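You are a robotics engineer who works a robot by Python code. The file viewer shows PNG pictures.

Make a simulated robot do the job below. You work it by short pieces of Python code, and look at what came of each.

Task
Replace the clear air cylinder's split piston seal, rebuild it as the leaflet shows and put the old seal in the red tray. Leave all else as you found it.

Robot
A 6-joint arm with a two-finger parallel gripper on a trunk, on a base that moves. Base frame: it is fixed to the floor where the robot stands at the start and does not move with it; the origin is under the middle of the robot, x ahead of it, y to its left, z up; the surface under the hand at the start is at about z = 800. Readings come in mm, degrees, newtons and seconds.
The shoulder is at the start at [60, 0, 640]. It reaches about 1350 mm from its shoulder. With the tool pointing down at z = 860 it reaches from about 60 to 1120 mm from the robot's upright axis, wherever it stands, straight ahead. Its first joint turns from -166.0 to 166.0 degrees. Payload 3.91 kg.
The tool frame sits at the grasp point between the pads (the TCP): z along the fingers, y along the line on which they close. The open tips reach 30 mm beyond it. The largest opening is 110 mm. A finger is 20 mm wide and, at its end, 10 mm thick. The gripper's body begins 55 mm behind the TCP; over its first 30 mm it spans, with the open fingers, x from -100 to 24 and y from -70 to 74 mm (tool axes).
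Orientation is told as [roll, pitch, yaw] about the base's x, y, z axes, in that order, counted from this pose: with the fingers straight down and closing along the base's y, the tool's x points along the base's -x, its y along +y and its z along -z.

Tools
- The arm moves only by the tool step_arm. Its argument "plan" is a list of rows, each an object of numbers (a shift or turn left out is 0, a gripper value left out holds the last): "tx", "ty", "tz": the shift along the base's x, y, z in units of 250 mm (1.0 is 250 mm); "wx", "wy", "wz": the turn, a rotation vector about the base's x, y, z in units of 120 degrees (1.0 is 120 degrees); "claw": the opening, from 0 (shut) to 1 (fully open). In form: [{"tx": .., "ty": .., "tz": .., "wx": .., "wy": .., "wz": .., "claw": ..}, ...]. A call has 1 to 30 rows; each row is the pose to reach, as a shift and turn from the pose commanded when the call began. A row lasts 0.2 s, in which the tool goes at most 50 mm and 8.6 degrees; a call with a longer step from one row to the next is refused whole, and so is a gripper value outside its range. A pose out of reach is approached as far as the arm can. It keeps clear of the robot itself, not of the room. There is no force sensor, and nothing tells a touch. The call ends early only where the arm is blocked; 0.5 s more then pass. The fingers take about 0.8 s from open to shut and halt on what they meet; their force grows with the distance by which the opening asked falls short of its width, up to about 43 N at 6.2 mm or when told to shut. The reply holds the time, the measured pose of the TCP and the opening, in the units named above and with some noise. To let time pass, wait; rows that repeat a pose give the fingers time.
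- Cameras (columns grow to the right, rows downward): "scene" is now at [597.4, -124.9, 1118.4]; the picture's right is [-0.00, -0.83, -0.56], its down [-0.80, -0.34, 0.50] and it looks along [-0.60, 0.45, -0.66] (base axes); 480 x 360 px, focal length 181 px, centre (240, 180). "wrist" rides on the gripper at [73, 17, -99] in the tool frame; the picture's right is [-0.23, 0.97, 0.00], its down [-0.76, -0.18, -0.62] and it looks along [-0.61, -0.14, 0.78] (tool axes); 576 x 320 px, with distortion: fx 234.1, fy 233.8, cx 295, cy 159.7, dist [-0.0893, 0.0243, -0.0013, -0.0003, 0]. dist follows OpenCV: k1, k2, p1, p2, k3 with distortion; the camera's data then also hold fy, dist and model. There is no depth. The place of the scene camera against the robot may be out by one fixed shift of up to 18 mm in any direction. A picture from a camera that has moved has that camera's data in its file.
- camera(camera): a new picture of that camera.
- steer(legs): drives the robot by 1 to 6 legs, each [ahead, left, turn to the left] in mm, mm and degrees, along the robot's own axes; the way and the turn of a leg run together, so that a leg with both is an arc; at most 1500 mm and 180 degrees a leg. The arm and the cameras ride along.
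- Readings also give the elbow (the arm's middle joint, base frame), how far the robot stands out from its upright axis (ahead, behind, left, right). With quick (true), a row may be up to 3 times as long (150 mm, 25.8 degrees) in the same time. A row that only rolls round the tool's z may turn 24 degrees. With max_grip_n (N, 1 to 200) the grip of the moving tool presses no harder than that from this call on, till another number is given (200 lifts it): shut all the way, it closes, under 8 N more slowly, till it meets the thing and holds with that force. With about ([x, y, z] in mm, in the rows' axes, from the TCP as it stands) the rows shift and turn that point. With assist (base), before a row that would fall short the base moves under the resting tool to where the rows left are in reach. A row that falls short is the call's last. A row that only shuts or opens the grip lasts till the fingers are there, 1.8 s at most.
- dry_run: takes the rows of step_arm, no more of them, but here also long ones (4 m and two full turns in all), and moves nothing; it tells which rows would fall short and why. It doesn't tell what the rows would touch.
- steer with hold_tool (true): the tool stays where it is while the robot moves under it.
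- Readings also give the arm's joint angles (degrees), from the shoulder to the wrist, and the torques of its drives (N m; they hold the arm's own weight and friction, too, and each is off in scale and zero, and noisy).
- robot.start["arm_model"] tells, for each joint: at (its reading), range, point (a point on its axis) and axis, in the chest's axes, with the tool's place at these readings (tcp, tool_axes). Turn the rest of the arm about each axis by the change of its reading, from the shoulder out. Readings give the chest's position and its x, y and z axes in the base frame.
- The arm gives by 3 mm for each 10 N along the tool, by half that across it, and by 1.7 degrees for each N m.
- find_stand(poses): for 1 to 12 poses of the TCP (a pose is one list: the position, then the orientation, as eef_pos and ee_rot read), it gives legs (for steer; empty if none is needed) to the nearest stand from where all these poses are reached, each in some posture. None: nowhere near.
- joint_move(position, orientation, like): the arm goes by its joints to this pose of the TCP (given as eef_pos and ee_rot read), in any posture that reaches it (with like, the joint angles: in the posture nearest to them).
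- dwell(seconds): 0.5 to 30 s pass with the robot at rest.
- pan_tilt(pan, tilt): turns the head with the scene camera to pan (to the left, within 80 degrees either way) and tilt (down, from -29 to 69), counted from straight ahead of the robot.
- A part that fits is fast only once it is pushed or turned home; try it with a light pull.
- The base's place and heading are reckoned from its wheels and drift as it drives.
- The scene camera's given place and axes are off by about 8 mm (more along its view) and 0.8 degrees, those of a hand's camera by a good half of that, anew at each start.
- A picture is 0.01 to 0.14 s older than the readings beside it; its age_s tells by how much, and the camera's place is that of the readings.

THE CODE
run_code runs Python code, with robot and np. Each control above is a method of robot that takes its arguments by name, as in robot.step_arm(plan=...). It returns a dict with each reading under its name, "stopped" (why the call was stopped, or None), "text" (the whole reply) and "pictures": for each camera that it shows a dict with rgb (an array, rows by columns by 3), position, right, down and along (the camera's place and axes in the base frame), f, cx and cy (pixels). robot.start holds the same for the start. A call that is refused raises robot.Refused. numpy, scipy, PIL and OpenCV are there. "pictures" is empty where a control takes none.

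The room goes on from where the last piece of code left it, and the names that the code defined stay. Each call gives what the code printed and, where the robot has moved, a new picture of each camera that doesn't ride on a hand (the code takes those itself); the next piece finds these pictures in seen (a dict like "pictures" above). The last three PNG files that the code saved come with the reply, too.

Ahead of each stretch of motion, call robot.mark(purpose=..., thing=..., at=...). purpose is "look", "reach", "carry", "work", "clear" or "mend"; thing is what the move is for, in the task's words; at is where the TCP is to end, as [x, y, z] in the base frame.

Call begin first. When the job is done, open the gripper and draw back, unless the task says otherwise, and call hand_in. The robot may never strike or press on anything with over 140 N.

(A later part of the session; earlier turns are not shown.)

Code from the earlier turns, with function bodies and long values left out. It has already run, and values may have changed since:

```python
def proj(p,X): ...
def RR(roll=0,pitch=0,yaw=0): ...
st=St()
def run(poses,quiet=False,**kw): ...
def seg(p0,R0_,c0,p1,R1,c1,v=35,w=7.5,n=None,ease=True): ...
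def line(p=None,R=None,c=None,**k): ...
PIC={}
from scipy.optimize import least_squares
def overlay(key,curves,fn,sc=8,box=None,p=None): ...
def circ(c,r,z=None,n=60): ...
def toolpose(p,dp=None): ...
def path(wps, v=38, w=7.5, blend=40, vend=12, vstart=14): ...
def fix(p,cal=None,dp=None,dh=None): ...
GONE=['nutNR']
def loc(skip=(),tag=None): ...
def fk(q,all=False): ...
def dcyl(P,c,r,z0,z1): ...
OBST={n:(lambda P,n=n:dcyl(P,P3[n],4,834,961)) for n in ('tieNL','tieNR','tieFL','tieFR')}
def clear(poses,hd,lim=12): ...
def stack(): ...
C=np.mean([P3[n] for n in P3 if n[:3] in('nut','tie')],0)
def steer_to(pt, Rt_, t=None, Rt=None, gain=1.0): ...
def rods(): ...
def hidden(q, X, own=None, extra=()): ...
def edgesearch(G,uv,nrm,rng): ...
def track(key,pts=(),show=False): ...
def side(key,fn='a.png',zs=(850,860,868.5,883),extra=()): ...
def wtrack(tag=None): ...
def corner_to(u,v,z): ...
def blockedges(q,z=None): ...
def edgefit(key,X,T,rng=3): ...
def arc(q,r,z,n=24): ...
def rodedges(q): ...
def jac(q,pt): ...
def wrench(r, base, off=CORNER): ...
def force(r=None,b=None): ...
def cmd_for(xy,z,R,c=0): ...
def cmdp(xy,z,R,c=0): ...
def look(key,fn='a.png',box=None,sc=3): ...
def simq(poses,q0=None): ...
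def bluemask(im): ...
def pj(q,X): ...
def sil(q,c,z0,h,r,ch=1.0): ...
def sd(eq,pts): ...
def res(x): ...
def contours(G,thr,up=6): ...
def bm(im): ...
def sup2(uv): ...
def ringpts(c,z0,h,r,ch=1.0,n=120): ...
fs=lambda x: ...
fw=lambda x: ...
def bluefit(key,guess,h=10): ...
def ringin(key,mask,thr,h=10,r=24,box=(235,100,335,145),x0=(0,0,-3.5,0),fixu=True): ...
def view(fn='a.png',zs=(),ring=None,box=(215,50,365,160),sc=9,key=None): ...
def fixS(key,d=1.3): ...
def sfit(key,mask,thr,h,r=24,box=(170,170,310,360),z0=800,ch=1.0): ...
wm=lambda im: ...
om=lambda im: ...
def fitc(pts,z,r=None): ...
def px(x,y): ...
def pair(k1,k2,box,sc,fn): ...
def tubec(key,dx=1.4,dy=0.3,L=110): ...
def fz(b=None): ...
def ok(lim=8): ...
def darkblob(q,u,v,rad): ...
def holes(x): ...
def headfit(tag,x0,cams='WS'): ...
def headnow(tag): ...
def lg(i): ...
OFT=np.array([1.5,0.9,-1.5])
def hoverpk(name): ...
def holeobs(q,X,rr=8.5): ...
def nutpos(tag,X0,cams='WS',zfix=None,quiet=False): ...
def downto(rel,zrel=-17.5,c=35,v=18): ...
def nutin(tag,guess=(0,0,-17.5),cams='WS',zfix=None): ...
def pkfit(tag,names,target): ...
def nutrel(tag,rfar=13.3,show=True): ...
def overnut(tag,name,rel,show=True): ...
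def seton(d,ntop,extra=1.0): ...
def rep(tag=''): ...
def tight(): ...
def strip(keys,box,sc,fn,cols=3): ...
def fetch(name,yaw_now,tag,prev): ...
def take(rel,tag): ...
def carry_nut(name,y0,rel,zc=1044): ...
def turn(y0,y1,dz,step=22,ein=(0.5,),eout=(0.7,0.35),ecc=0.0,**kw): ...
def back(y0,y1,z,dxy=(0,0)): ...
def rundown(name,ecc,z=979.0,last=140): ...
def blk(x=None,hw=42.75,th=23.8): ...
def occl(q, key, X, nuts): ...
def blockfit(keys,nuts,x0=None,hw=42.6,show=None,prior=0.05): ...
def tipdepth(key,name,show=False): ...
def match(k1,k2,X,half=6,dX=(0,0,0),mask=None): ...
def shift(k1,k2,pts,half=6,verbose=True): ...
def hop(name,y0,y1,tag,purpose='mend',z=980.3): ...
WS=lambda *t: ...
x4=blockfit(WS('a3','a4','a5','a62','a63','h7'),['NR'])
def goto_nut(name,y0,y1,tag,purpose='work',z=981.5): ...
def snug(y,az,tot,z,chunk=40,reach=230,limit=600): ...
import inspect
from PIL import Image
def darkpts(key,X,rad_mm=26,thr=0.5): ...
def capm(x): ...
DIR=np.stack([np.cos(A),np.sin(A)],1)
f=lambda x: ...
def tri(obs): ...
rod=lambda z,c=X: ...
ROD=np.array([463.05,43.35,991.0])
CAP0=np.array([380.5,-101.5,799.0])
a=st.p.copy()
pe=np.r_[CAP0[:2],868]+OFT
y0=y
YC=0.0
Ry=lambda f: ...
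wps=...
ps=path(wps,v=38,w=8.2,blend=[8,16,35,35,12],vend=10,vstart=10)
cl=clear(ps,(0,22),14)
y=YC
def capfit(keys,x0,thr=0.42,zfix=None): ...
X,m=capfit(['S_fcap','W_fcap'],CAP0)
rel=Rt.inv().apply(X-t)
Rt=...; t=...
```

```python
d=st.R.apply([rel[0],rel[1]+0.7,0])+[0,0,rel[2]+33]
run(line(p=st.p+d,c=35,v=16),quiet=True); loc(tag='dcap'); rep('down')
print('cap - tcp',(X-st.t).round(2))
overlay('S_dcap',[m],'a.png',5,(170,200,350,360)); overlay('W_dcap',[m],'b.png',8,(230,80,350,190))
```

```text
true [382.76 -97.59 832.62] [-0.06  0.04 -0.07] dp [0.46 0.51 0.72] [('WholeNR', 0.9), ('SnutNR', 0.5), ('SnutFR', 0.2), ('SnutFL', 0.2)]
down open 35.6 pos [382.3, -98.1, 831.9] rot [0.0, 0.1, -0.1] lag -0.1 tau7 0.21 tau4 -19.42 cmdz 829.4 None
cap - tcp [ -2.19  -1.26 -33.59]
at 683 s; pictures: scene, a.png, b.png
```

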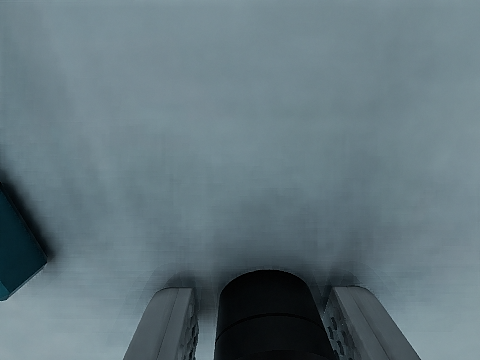

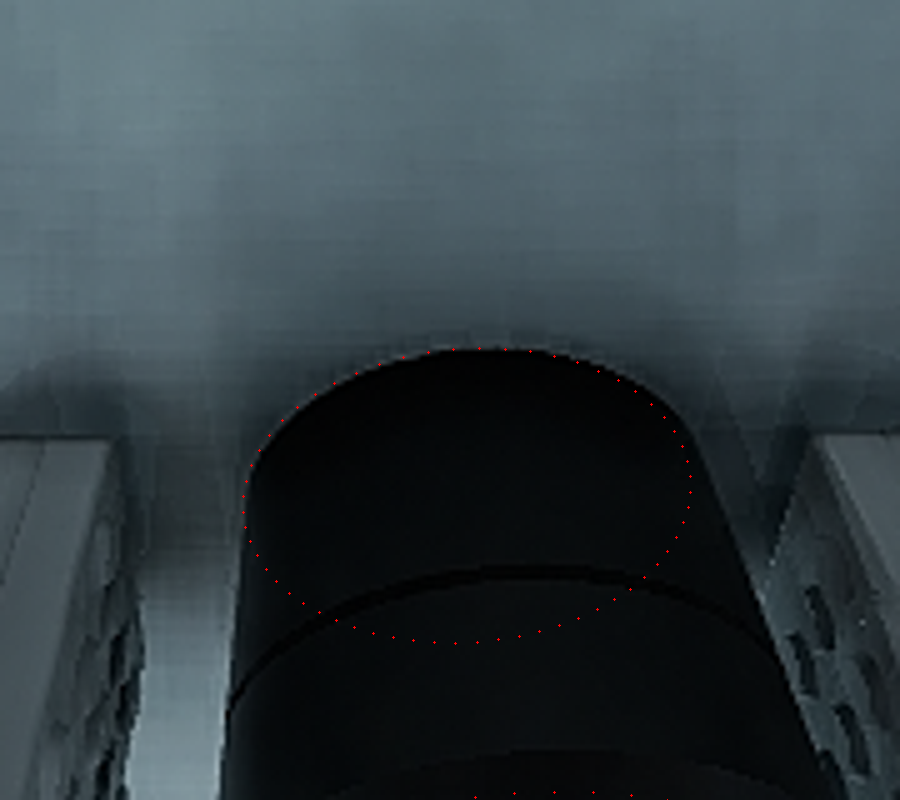

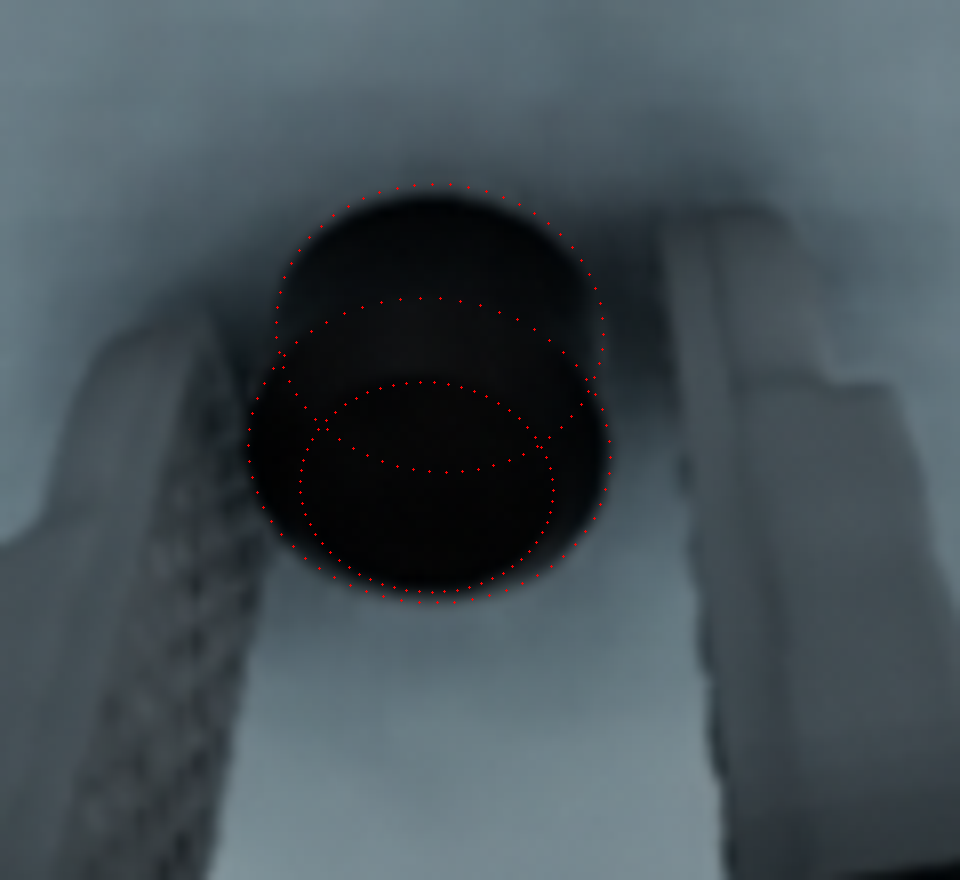

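```python
p=st.p+[-2.4,-0.7,0]
run([(p,st.R,33),(p,st.R,0)],quiet=True,max_grip_n=200); rep('grip'); loc(tag='gcap')
t,Rt=toolpose(PIC['W_gcap']); print('cap - tcp',(X-t).round(2))
overlay('S_gcap',[m],'a.png',5,(170,200,350,360)); overlay('W_gcap',[m],'b.png',8,(230,80,350,190))
```

```text
grip open 27.1 pos [380.1, -99.4, 833.2] rot [-0.1, 0.3, -0.1] lag -0.1 tau7 0.1 tau4 -20.41 cmdz 829.4 None
true [380.53 -98.89 833.89] [-0.15  0.24 -0.08] dp [0.43 0.51 0.69] [('WholeNR', 0.7), ('SnutNR', 0.5), ('SnutFR', 0.2), ('SnutFL', 0.2)]
cap - tcp [  0.04   0.04 -34.86]
at 683 s; pictures: scene, a.png, b.png
```

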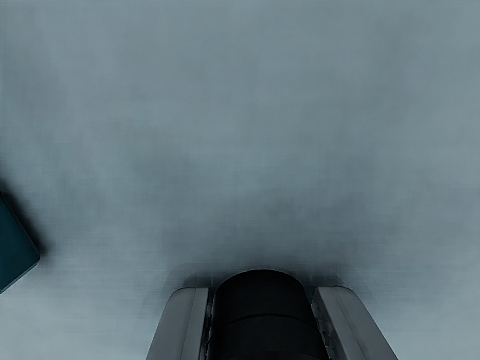

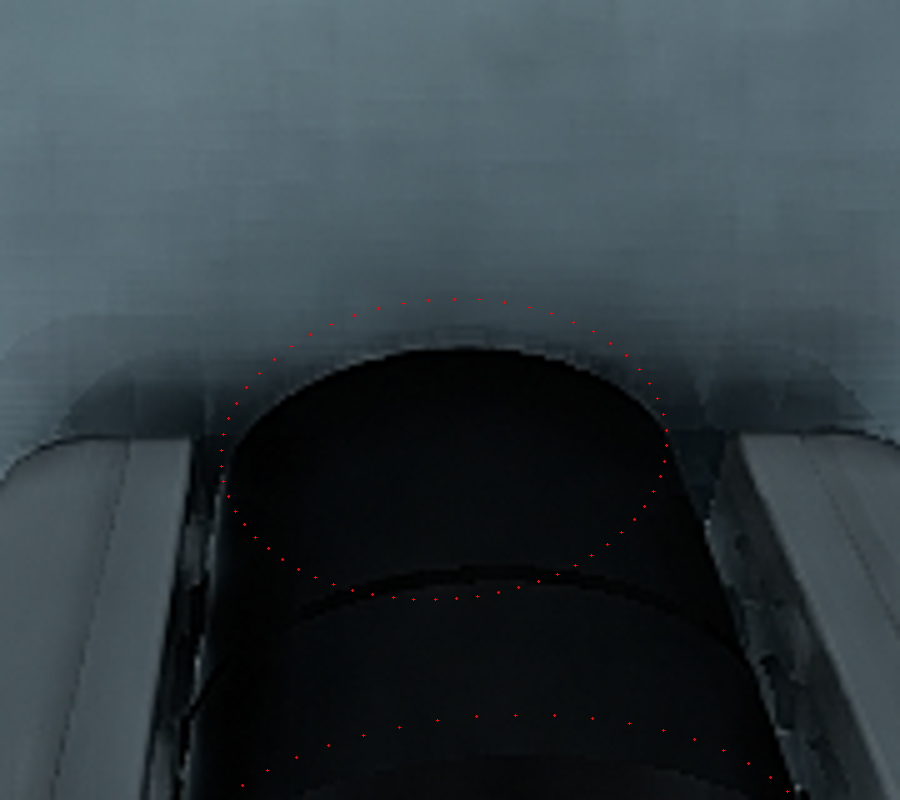

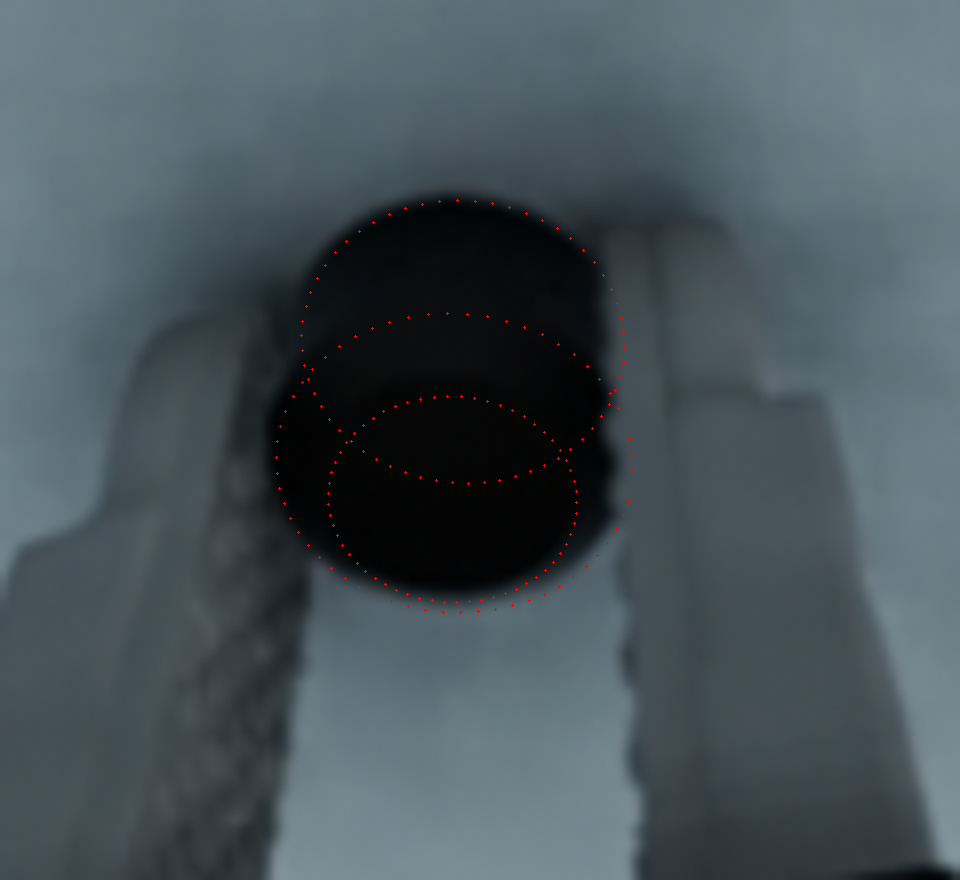

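```python
relc=np.array([-2.1,0.0,-33.6])
a=st.p.copy(); pe=np.r_[ROD[:2]-relc[:2],991+33.6+8]+OFT; R0=RR(yaw=0)
wps=[(a+[0,0,60],R0,0),(np.r_[a[:2]*0.85+pe[:2]*0.15,1010],R0,0),(np.r_[a[:2]*0.4+pe[:2]*0.6,1050],R0,0),(np.r_[pe[:2],1050],R0,0),(pe,R0,0)]
ps=path(wps,v=38,w=8.2,blend=[25,40,25,9],vend=6)
cl=clear([(p,R,27) for p,R,c in ps],(0,22),14); print(len(ps),cl)
assert all(v>3 for k,v in cl.items() if k[1]!='table')
assert all(np.linalg.norm(p[:2]-C[:2])>34 or p[2]>1030 for p,R,c in ps)
robot.mark(purpose='carry',thing='black rod cap',at=np.r_[pe[:2],1012].round(1).tolist())
run(ps,quiet=True); rep('over'); base=np.array(st.last['joint torques'],float)
loc(tag='ocap'); t,Rt=toolpose(PIC['W_ocap']); Xc=t+Rt.apply(relc+[0,-0.7,0]); print(Xc, Xc-ROD)
cur=[capm(np.r_[Xc,13.5,23,4.3]),circ(ROD,8,989.3),circ(C,15,957.8),circ(C,8,958)]
overlay('S_ocap',cur,'a.png',6,(170,180,350,360)); overlay('W_ocap',cur,'b.png',8,(230,50,350,190))
```

```text
14 {('finger', 'table'): 11.4, ('finger', 'rod'): 10.2}
over open 27.1 pos [463.6, 45.8, 1034.3] rot [-0.1, 0.3, -0.1] lag -0.1 tau7 0.13 tau4 -21.2 cmdz 1031.1 None
true [ 464.21   45.   1034.61] [-0.09  0.28 -0.11] dp [ 0.61 -0.8   0.31] [('WnutNR', 0.0), ('WnutNL', 0.1), ('WholeNR', 0.0), ('WholeFL', 0.1), ('SnutFR', 0.1), ('SnutFL', 0.1), ('SholeFR', 0.1), ('SholeFL', 0.0)]
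[ 461.94   44.25 1001.02] [-1.11  0.9  10.02]
at 686 s; pictures: scene, a.png, b.png
```

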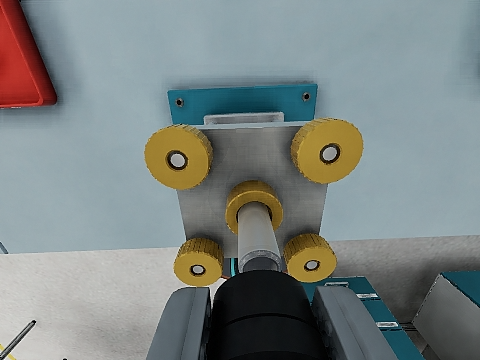

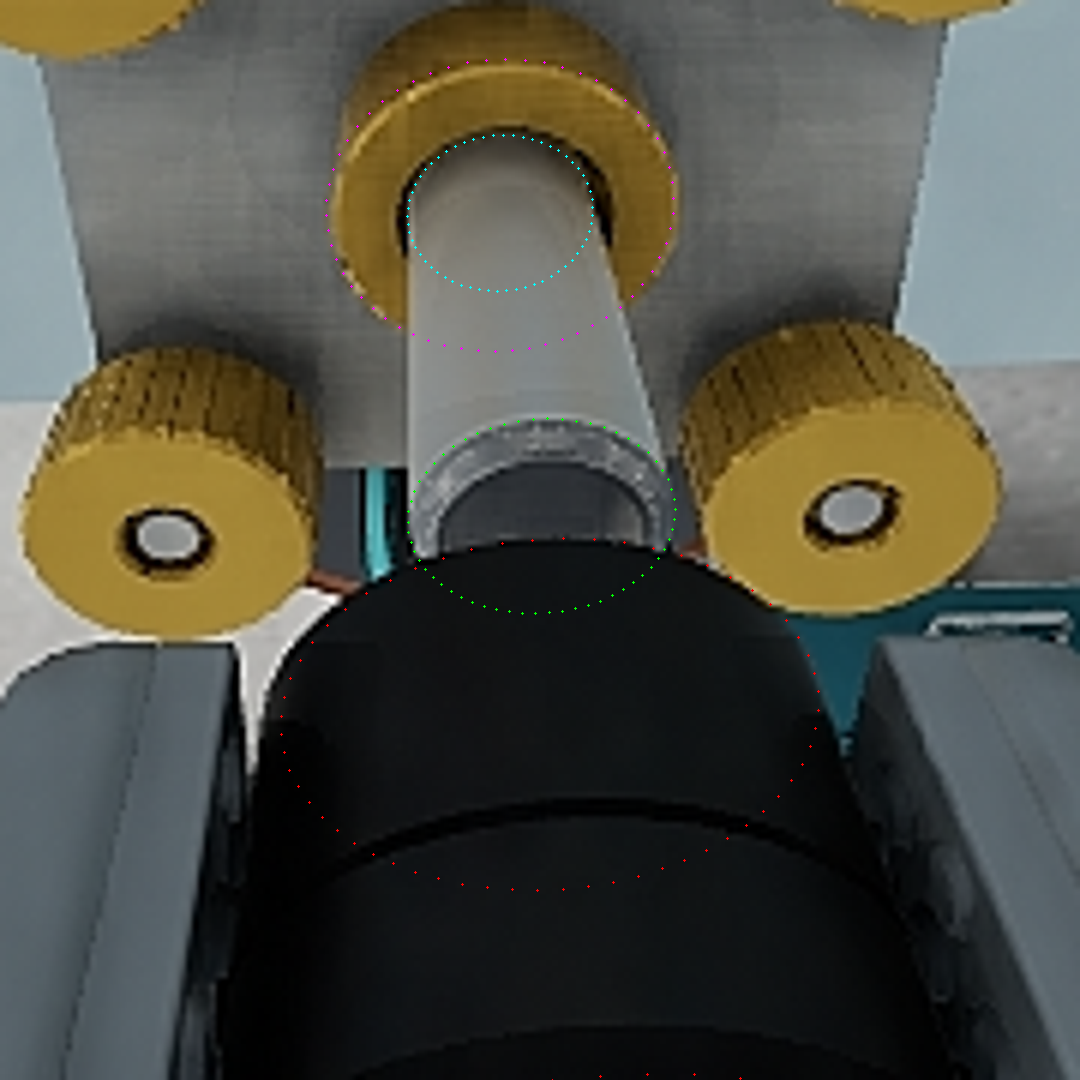

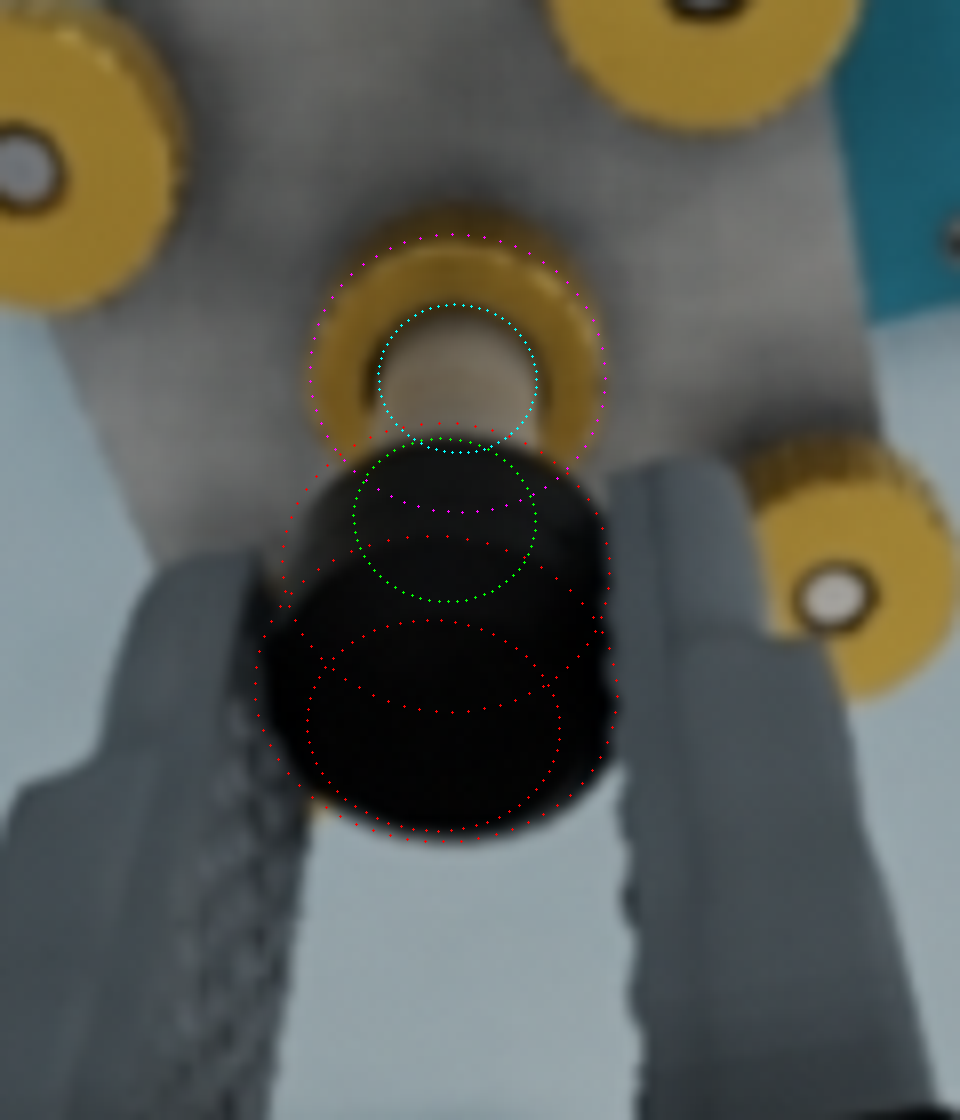

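```python
p1=st.p+[1.0,-1.6,-3]; p2=p1+[0,0,-11]
run([(p1,st.R,0)]+seg(p1,st.R,0,p2,st.R,0,v=5),quiet=True); ok(); rep('in')
loc(tag='cap1'); t,Rt=toolpose(PIC['W_cap1']); relc=np.array([-1.9,-0.1,-33.6]); Xc=t+Rt.apply(relc); print(Xc, Xc-ROD)
cur=[capm(np.r_[Xc,13.5,23,4.3]),circ(ROD,8,Xc[2]),circ(C,15,957.8),circ(C,8,958)]
overlay('S_cap1',cur,'a.png',6,(170,180,350,360))
```

```text
Traceback (most recent call last):
  File "code129", line 4, in ok
    w=np.array(fz()).ravel(); print('   F',w[:3].round(1),'cmd z',st.p[2].round(1),'read',st.last['eef_pos']); return abs(w[2])<lim
               ~~^^
  File "code129", line 2, in fz
    w=wrench(st.last,base if b is None else b); return w
  File "code63", line 10, in wrench
    q=r['joint angles'];P,M=fk(q);J=jac(q,P+M.apply(off));d=(np.array(r['joint torques'])-base)[IDX]
                            ~~^^^
  File "code49", line 14, in fk
    P=R.apply(AM['tcp'])+t+CH; M=R.as_matrix()@np.array(AM['tool_axes']).T@R0
                                 ~~~~~~~~~~~~~~~~~~~~~~~~~~~~~~~~~~~~~~~~~^~~
ValueError: matmul: Input operand 1 does not have enough dimensions (has 0, gufunc core with signature (n?,k),(k,m?)->(n?,m?) requires 1)
at 687 s; pictures: scene
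```

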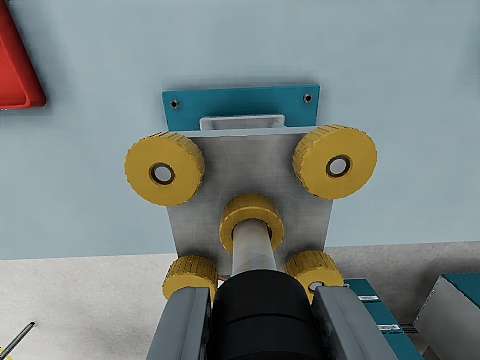

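```python
import types
def names(c):
    s=set(c.co_names)
    for k in c.co_consts:
        if isinstance(k,types.CodeType): s|=names(k)
    return s
for n,fn in list(globals().items()):
    if isinstance(fn,types.FunctionType) and fn.__globals__ is globals():
        u=names(fn.__code__)&{'R0','A','X','m','obs','tri','rod','DIR','ROD','CAP0','YC','o','e','peak','slip'}
        if u: print(n,u)
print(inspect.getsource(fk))
```

```text
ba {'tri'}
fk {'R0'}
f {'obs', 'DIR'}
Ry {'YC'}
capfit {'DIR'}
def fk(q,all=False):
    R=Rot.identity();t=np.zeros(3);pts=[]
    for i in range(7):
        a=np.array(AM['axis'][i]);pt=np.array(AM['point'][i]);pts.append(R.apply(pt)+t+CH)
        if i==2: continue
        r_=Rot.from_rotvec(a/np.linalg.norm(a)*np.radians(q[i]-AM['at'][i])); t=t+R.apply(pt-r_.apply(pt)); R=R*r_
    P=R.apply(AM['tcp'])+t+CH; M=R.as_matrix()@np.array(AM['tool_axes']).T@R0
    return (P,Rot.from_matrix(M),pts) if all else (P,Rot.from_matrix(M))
at 687 s; pictures: none, as the robot has not moved
```

```python
R0=np.diag([-1.,1,-1])
P_,M_=fk(st.last['joint angles']); print(P_,M_.as_euler('xyz',degrees=True),st.last['eef_pos'],st.last['ee_rot'])
ok(); rep('in')
loc(tag='cap1'); t,Rt=toolpose(PIC['W_cap1']); relc=np.array([-1.9,-0.1,-33.6]); Xc=t+Rt.apply(relc); print(Xc, Xc-ROD)
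cur=[capm(np.r_[Xc,13.5,23,4.3]),circ(ROD,8,Xc[2]),circ(C,15,957.8),circ(C,8,958)]
overlay('S_cap1',cur,'a.png',6,(170,180,350,360))
print(list(PIC)[:40])
```

```text
[ 464.4    44.55 1024.2 ] [-0.06  0.06 -0.1 ] [466.0, 43.8, 1022.4] [0.0, 0.3, -0.1]
   F [ 1.8 -0.7 -6.9] cmd z 1017.1 read [466.0, 43.8, 1022.4]
in open 27.1 pos [466.0, 43.8, 1022.4] rot [0.0, 0.3, -0.1] lag -0.1 tau7 0.28 tau4 -17.65 cmdz 1017.1 None
true [ 465.81   42.8  1022.92] [-0.05  0.28 -0.12] dp [-0.19 -1.    0.52] [('WnutNR', 0.2), ('WnutNL', 0.1), ('WholeNR', 0.1), ('WholeFL', 0.0), ('SnutFR', 0.1), ('SnutFL', 0.1), ('SholeFR', 0.0), ('SholeFL', 0.1)]
[463.75  42.68 989.33] [ 0.7  -0.67 -1.67]
['S0', 'S1', 'S2', 'S3', 'S4', 'W0', 'W1', 'S5', 'S6', 'S7', 'W2', 'S8', 'W3', 'S9', 'W4', 'S10', 'S11', 'W5', 'S12', 'S13', 'W6', 'S14', 'W_11', 'S_11', 'W_13', 'S_13', 'W_14', 'S_14', 'W_17', 'S_17', 'W_20', 'S_20', 'W_23', 'S_23', 'S15', 'W_26', 'S_26', 'W_27', 'S_27', 'W_38']
at 687 s; pictures: a.png
```

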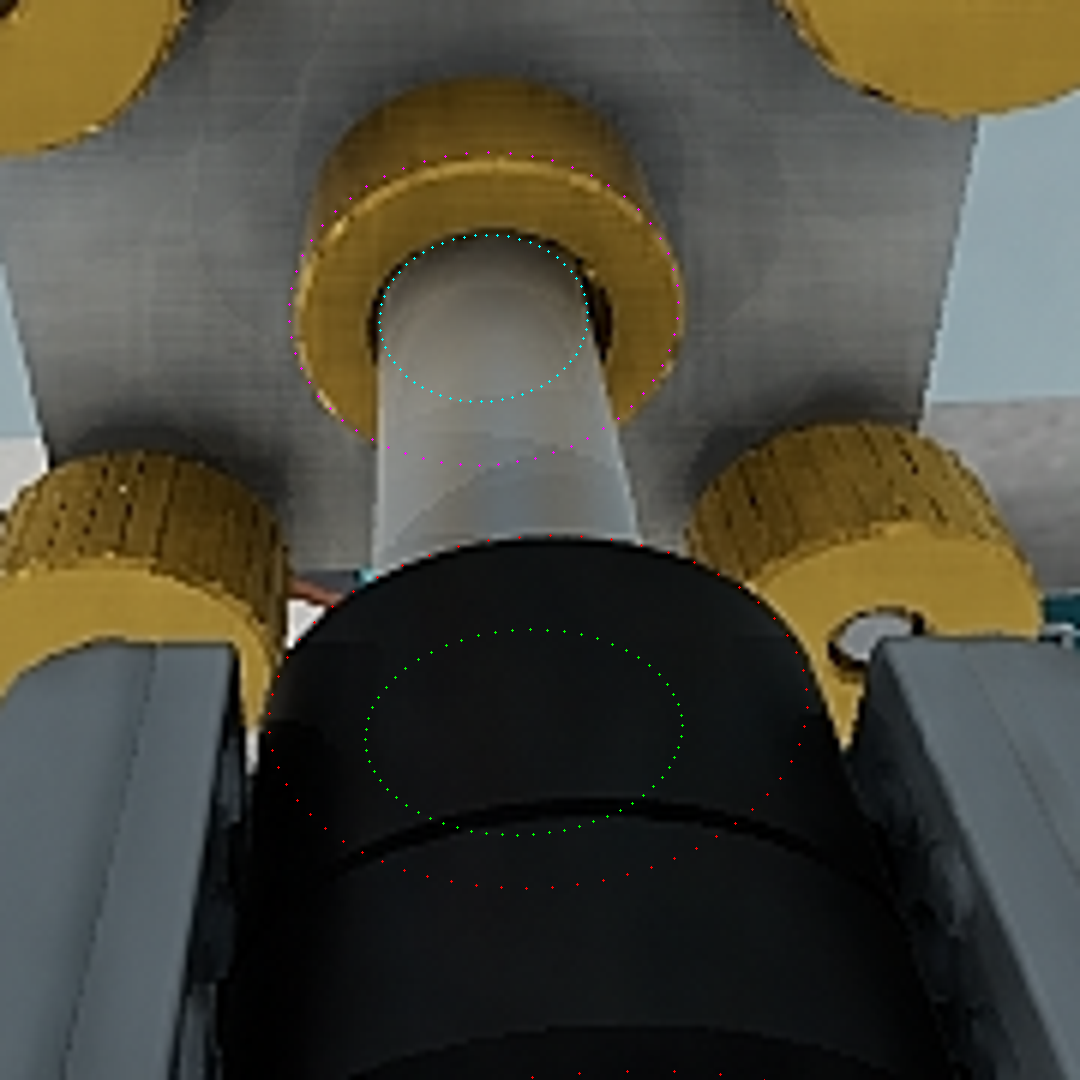

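```python
robot.mark(purpose='work',thing='black rod cap',at=np.r_[st.p[:2],1008].round(1).tolist())
p1=st.p+[-0.9,0.8,-1]; p2=p1+[0,0,-4]
run([(p1,st.R,0)]+seg(p1,st.R,0,p2,st.R,0,v=3),quiet=True); ok(); rep('in')
def capat(tag,show=True):
    loc(tag=tag); t,Rt=toolpose(PIC['W_'+tag]); Xc=t+Rt.apply(relc); print('rim',Xc.round(2), (Xc-ROD).round(2))
    if show: overlay('S_'+tag,[capm(np.r_[Xc,13.5,23,4.3]),circ(ROD,8,Xc[2]),circ(C,15,957.8),circ(C,8,958)],'a.png',6,(170,180,350,360))
    return Xc
Xc=capat('cap2')
```

```text
F [0.1 0.2 0.6] cmd z 1012.1 read [464.2, 42.6, 1014.7]
in open 27.1 pos [464.2, 42.6, 1014.7] rot [0.1, -0.1, -0.1] lag -0.1 tau7 0.12 tau4 -21.56 cmdz 1012.1 None
true [ 464.74   42.29 1014.45] [ 0.08 -0.09 -0.11] dp [ 0.54 -0.31 -0.25] [('WnutNR', 0.1), ('WnutNL', 0.1), ('WholeNR', 0.1), ('WholeFL', 0.0), ('SnutFR', 0.1), ('SnutFL', 0.0), ('SholeFR', 0.1), ('SholeFL', 0.1)]
rim [462.88  42.24 980.85] [ -0.17  -1.11 -10.15]
at 688 s; pictures: scene, a.png
```

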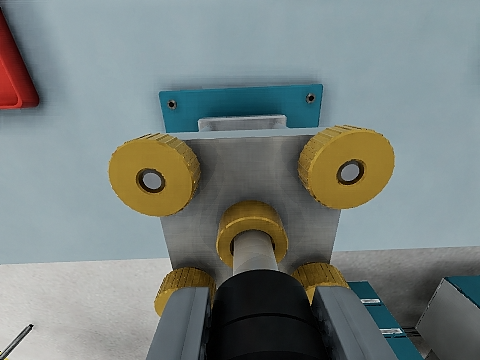

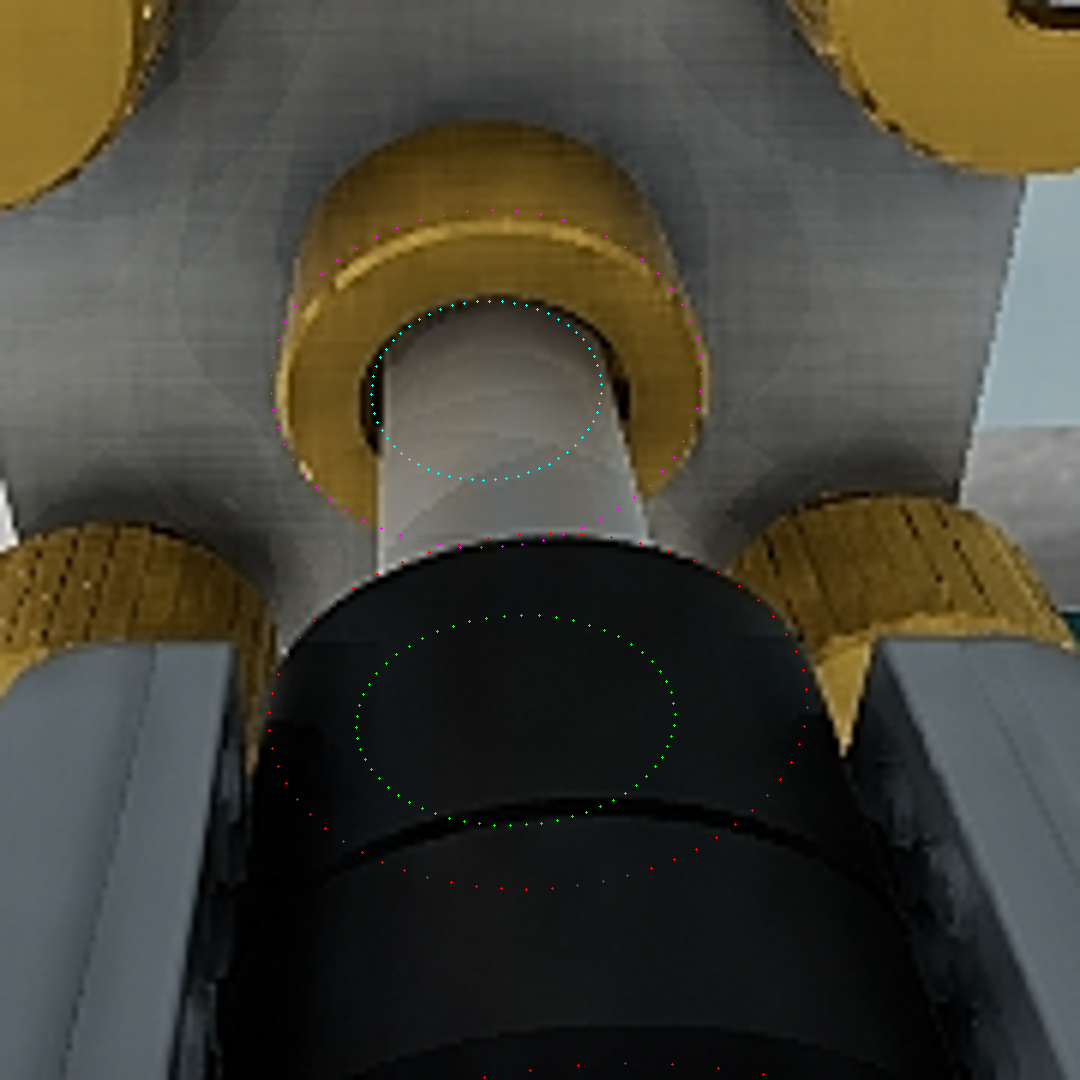

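```python
p1=st.p+[0,0.7,-6]
run(seg(st.p,st.R,0,p1,st.R,0,v=3),quiet=True); ok(); Xc=capat('cap3',False)
run(line(p=st.p+[0,0,-6],n=2),quiet=True); ok(); Xc=capat('cap4'); rep('pressed')
```

```text
F [  0.4   1.4 -11.2] cmd z 1006.1 read [465.1, 43.8, 1011.3]
true [ 464.57   43.57 1012.74] [-0.06 -0.15 -0.09] dp [-0.53 -0.23  1.44] [('WnutNR', 0.0), ('WnutNL', 0.1), ('WholeNR', 0.1), ('WholeFL', 0.1), ('SnutFR', 0.0), ('SnutFL', 0.1), ('SholeFR', 0.1), ('SholeFL', 0.1)]
rim [462.76  43.44 979.14] [ -0.29   0.09 -11.86]
   F [ -0.7  -0.8 -28.3] cmd z 1000.1 read [465.3, 43.5, 1011.2]
true [ 464.81   43.34 1012.68] [ 0.06 -0.26 -0.11] dp [-0.49 -0.16  1.48] [('WnutNR', 0.0), ('WnutNL', 0.1), ('WholeNR', 0.1), ('WholeFL', 0.1), ('SnutFR', 0.1), ('SnutFL', 0.1), ('SholeFR', 0.1), ('SholeFL', 0.1)]
rim [463.06  43.28 979.08] [  0.01  -0.07 -11.92]
pressed open 27.1 pos [465.3, 43.5, 1011.2] rot [0.1, -0.4, -0.1] lag -0.1 tau7 0.08 tau4 -5.35 cmdz 1000.1 None
at 690 s; pictures: scene, a.png
```

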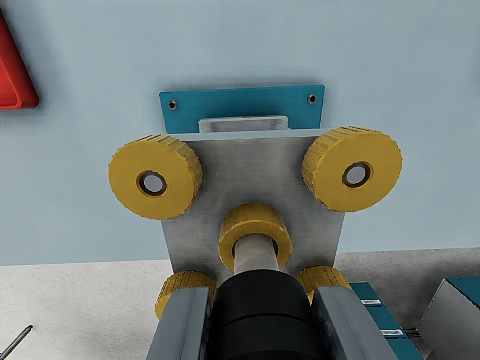

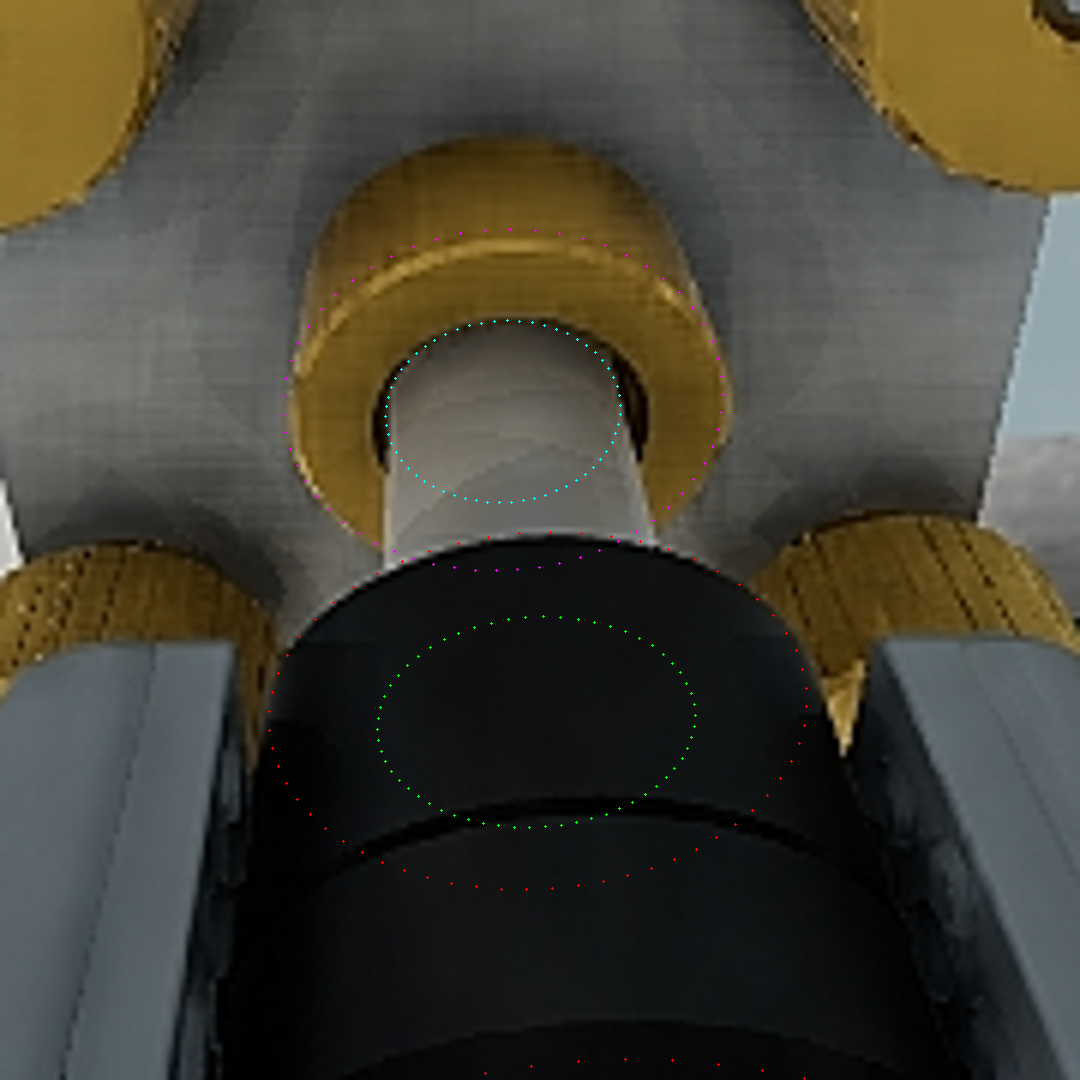

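```python
zpress=st.p[2]
robot.mark(purpose='work',thing='black rod cap',at=np.r_[st.p[:2],1031].round(1).tolist())
run(line(p=np.r_[st.p[:2],1030.5],v=6),quiet=True); ok(); Xc=capat('cap5',False); rep('pull')
strip(['S_ocap','S_cap5'],(190,160,330,320),5,'a.png',2)
```

```text
F [0.8 0.9 2.9] cmd z 1030.5 read [465.0, 43.8, 1031.0]
true [ 464.98   42.82 1031.87] [ 0.02 -0.12 -0.15] dp [-0.02 -0.98  0.87] [('WnutNR', 0.0), ('WnutNL', 0.1), ('WholeNR', 0.1), ('WholeFL', 0.1), ('SnutFR', 0.1), ('SnutFL', 0.1), ('SholeFR', 0.1), ('SholeFL', 0.1)]
rim [463.15  42.74 998.27] [ 0.1  -0.61  7.27]
pull open 27.1 pos [465.0, 43.8, 1031.0] rot [0.0, -0.1, -0.2] lag -0.2 tau7 0.1 tau4 -22.77 cmdz 1030.5 None
at 692 s; pictures: scene, a.png
```

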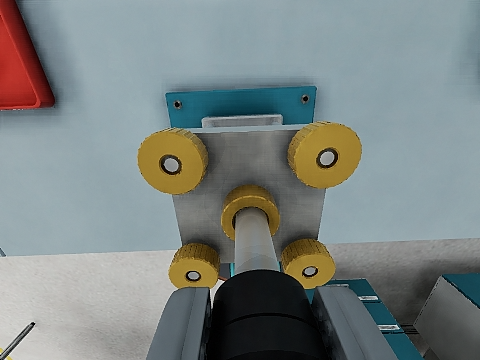

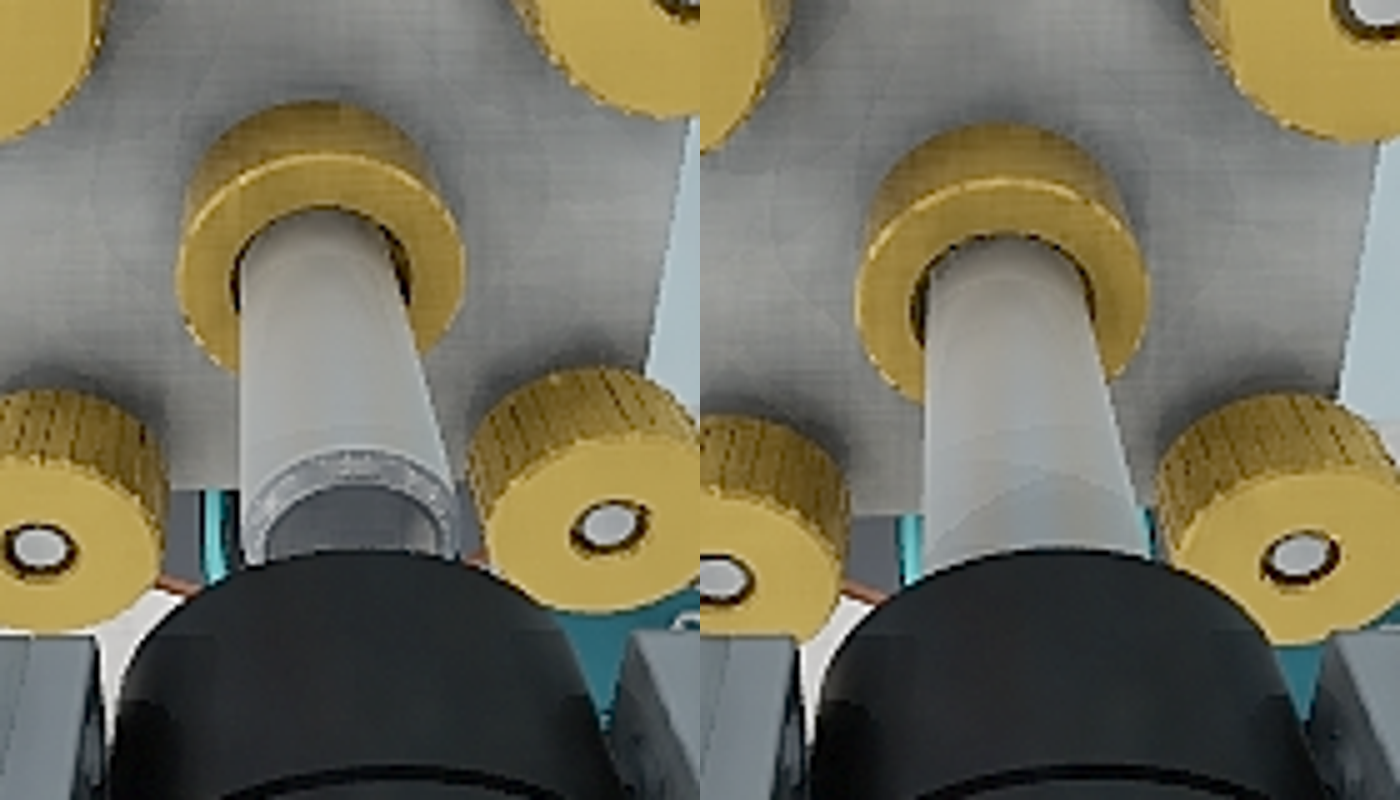

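```python
robot.mark(purpose='work',thing='black rod cap',at=np.r_[st.p[:2],1011].round(1).tolist())
run(line(p=np.r_[st.p[:2],1006.0],v=7),quiet=True); ok(); Xc=capat('cap6',False); rep('down')
```

```text
F [ 1.8 -2.5 -9.1] cmd z 1006.0 read [465.9, 44.2, 1013.3]
true [ 465.2    42.44 1012.73] [ 0.2  -0.11 -0.12] dp [-0.7  -1.76 -0.57] [('WnutNR', 0.1), ('WnutNL', 0.0), ('WholeNR', 0.1), ('WholeFL', 0.1), ('SnutFR', 0.1), ('SnutFL', 0.1), ('SholeFR', 0.1), ('SholeFL', 0.1)]
rim [463.36  42.46 979.13] [  0.31  -0.89 -11.87]
down open 27.1 pos [465.9, 44.2, 1013.3] rot [0.2, -0.1, -0.1] lag -0.1 tau7 0.11 tau4 -16.48 cmdz 1006.0 None
at 693 s; pictures: scene
```

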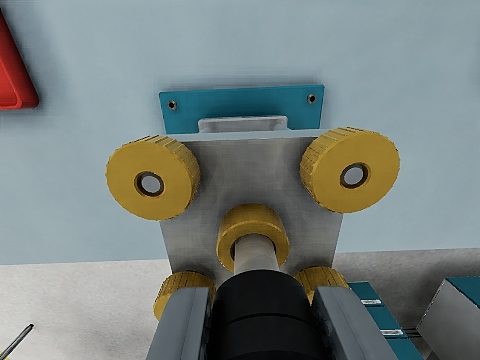

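```python
a=st.p.copy(); pe=np.array([325.,30,1065]); Rz=RR(yaw=0)
ps=path([(np.r_[a[:2],1010]+[0,0,32],Rz,55),(np.r_[a[:2]+[-12,0],1068],Rz,70),(pe,Rz,100)],v=34,w=8.2,blend=[10,22],vend=8,vstart=8) 
robot.mark(purpose='clear',thing='black rod cap',at=pe.tolist())
run([(a+[0,0,3],Rz,0),(a+[0,0,3.5],Rz,42)],quiet=True); rep('open')
assert st.last['opening']>34
ps=path([(np.r_[a[:2],1042],Rz,55),(np.r_[a[:2]+[-12,0],1068],Rz,70),(pe,Rz,100)],v=34,w=8.2,blend=[10,22],vend=8,vstart=8)
print(len(ps),clear(ps,(0,22),14))
run(ps,quiet=True); rep('back')
loc(tag='end')
Image.fromarray(PIC['W_end']['rgb']).resize((1728,960),Image.BICUBIC).save('a.png')
```

```text
open open 41.5 pos [464.9, 43.0, 1010.3] rot [0.2, 0.0, -0.1] lag -0.1 tau7 0.11 tau4 -20.8 cmdz 1009.5 None
10 {('finger', 'rod'): 13.8}
back open 99.7 pos [323.2, 31.4, 1068.6] rot [0.2, 0.0, -0.1] lag -0.1 tau7 0.11 tau4 -20.27 cmdz 1065.0 None
true [ 324.39   30.69 1068.21] [ 0.19 -0.09 -0.14] dp [ 1.19 -0.71 -0.39] [('WnutNR', 0.1), ('WnutNL', 0.1), ('WholeNR', 0.0), ('WholeNL', 0.1), ('WholeFL', 0.2), ('SholeNR', 0.2), ('SholeNL', 0.2)]
at 697 s; pictures: scene, a.png
```

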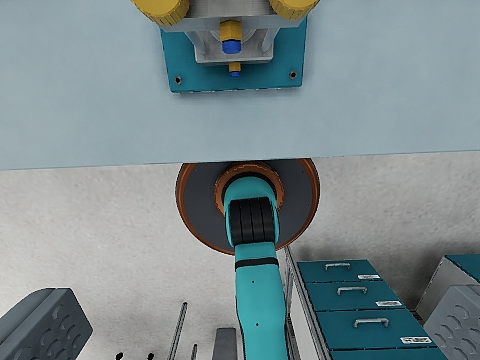

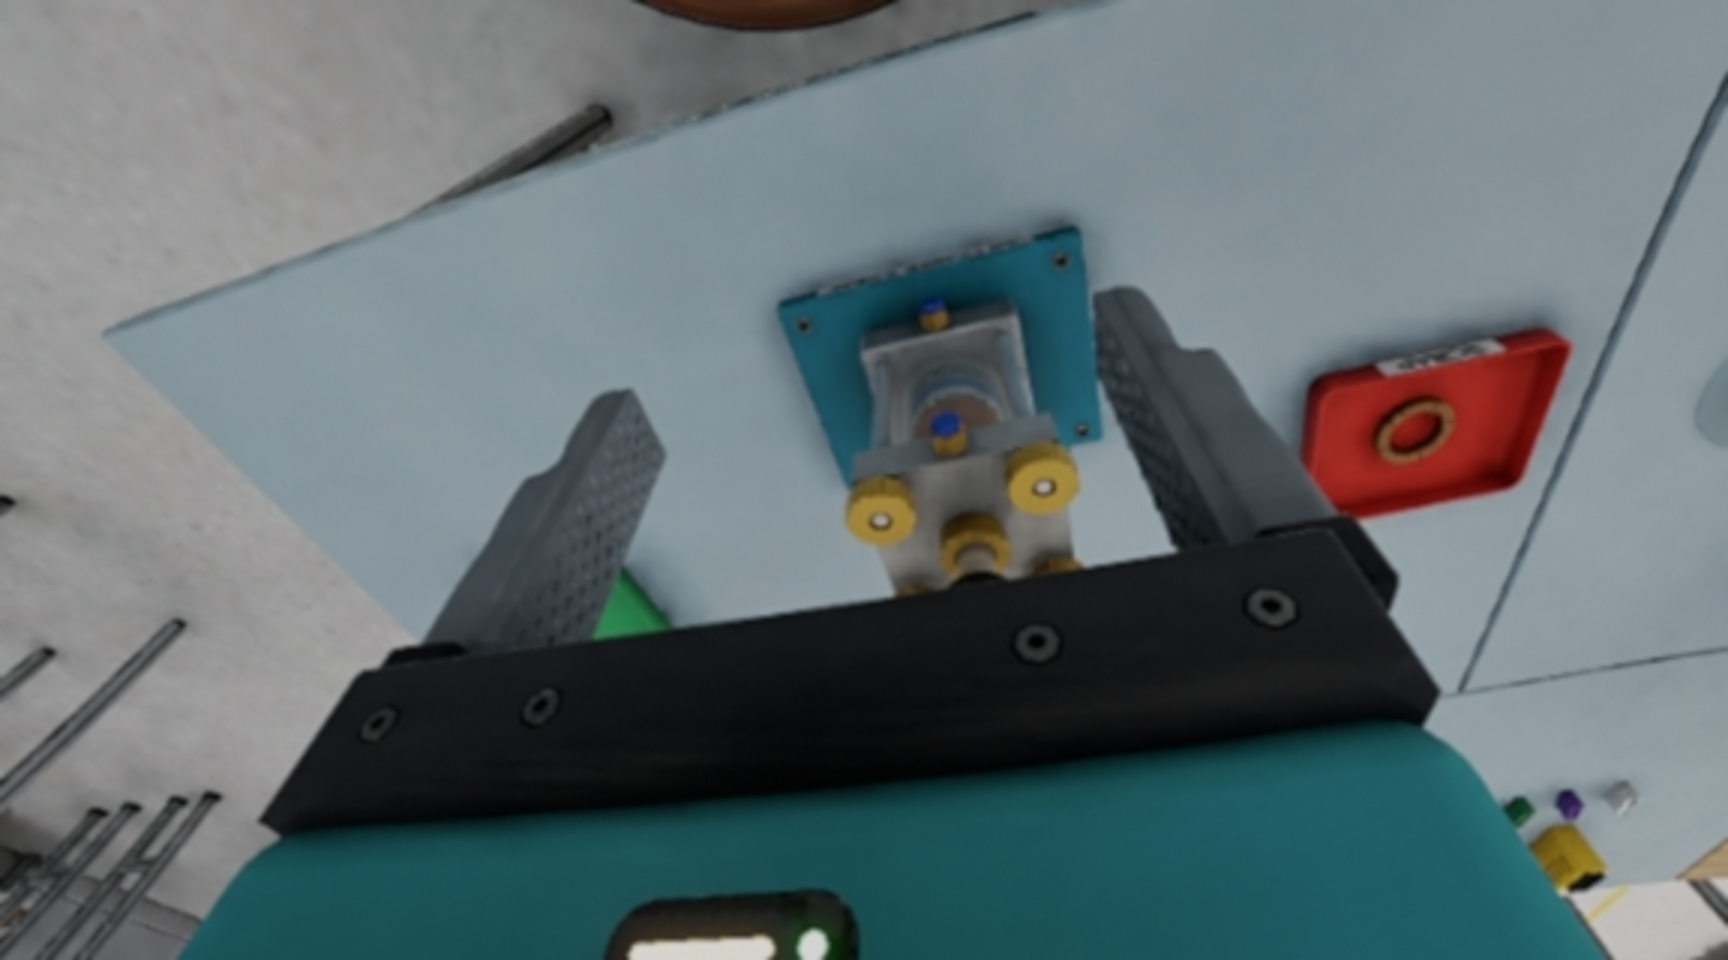

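```python
nuts=['NR','NL','FR','FL']
for ks in (['S8','S9','S10','W2','W3','W4'],['S_ocap','S_cap2','S_cap5','S_cap6','W_ocap','W_cap2','W_cap5','W_cap6']):
    try: blockfit(ks,nuts,x0=x4,prior=0.1)
    except Exception as ex:
        try: blockfit(ks,['nut'+n for n in nuts],x0=x4,prior=0.1)
        except Exception as ex2: print('fail',ex,ex2)
strip(['S9','S_cap6'],(90,80,420,330),3,'a.png',2)
strip(['S10','S_cap5'],(120,80,390,310),3,'b.png',2)
strip(['W3','W_cap6'],(180,0,420,170),4,'c.png',2)
```

```text
dxy [-0.06 -0.39] z 944.96 rpy [ 0.94 -1.1   2.42] {'NR': 943.79, 'NL': 944.86, 'FR': 945.05, 'FL': 946.12} n {'S8': 33, 'S9': 29, 'S10': 27, 'W2': 33, 'W3': 27, 'W4': 30} med 0.24
dxy [ 0.27 -0.67] z 945.05 rpy [ 1.03 -0.67  1.75] {'NR': 944.08, 'NL': 945.25, 'FR': 944.84, 'FL': 946.02} n {'S_ocap': 31, 'S_cap2': 29, 'S_cap5': 31, 'S_cap6': 28, 'W_ocap': 32, 'W_cap2': 30, 'W_cap5': 33, 'W_cap6': 30} med 0.14
at 697 s; pictures: a.png, b.png, c.png
```

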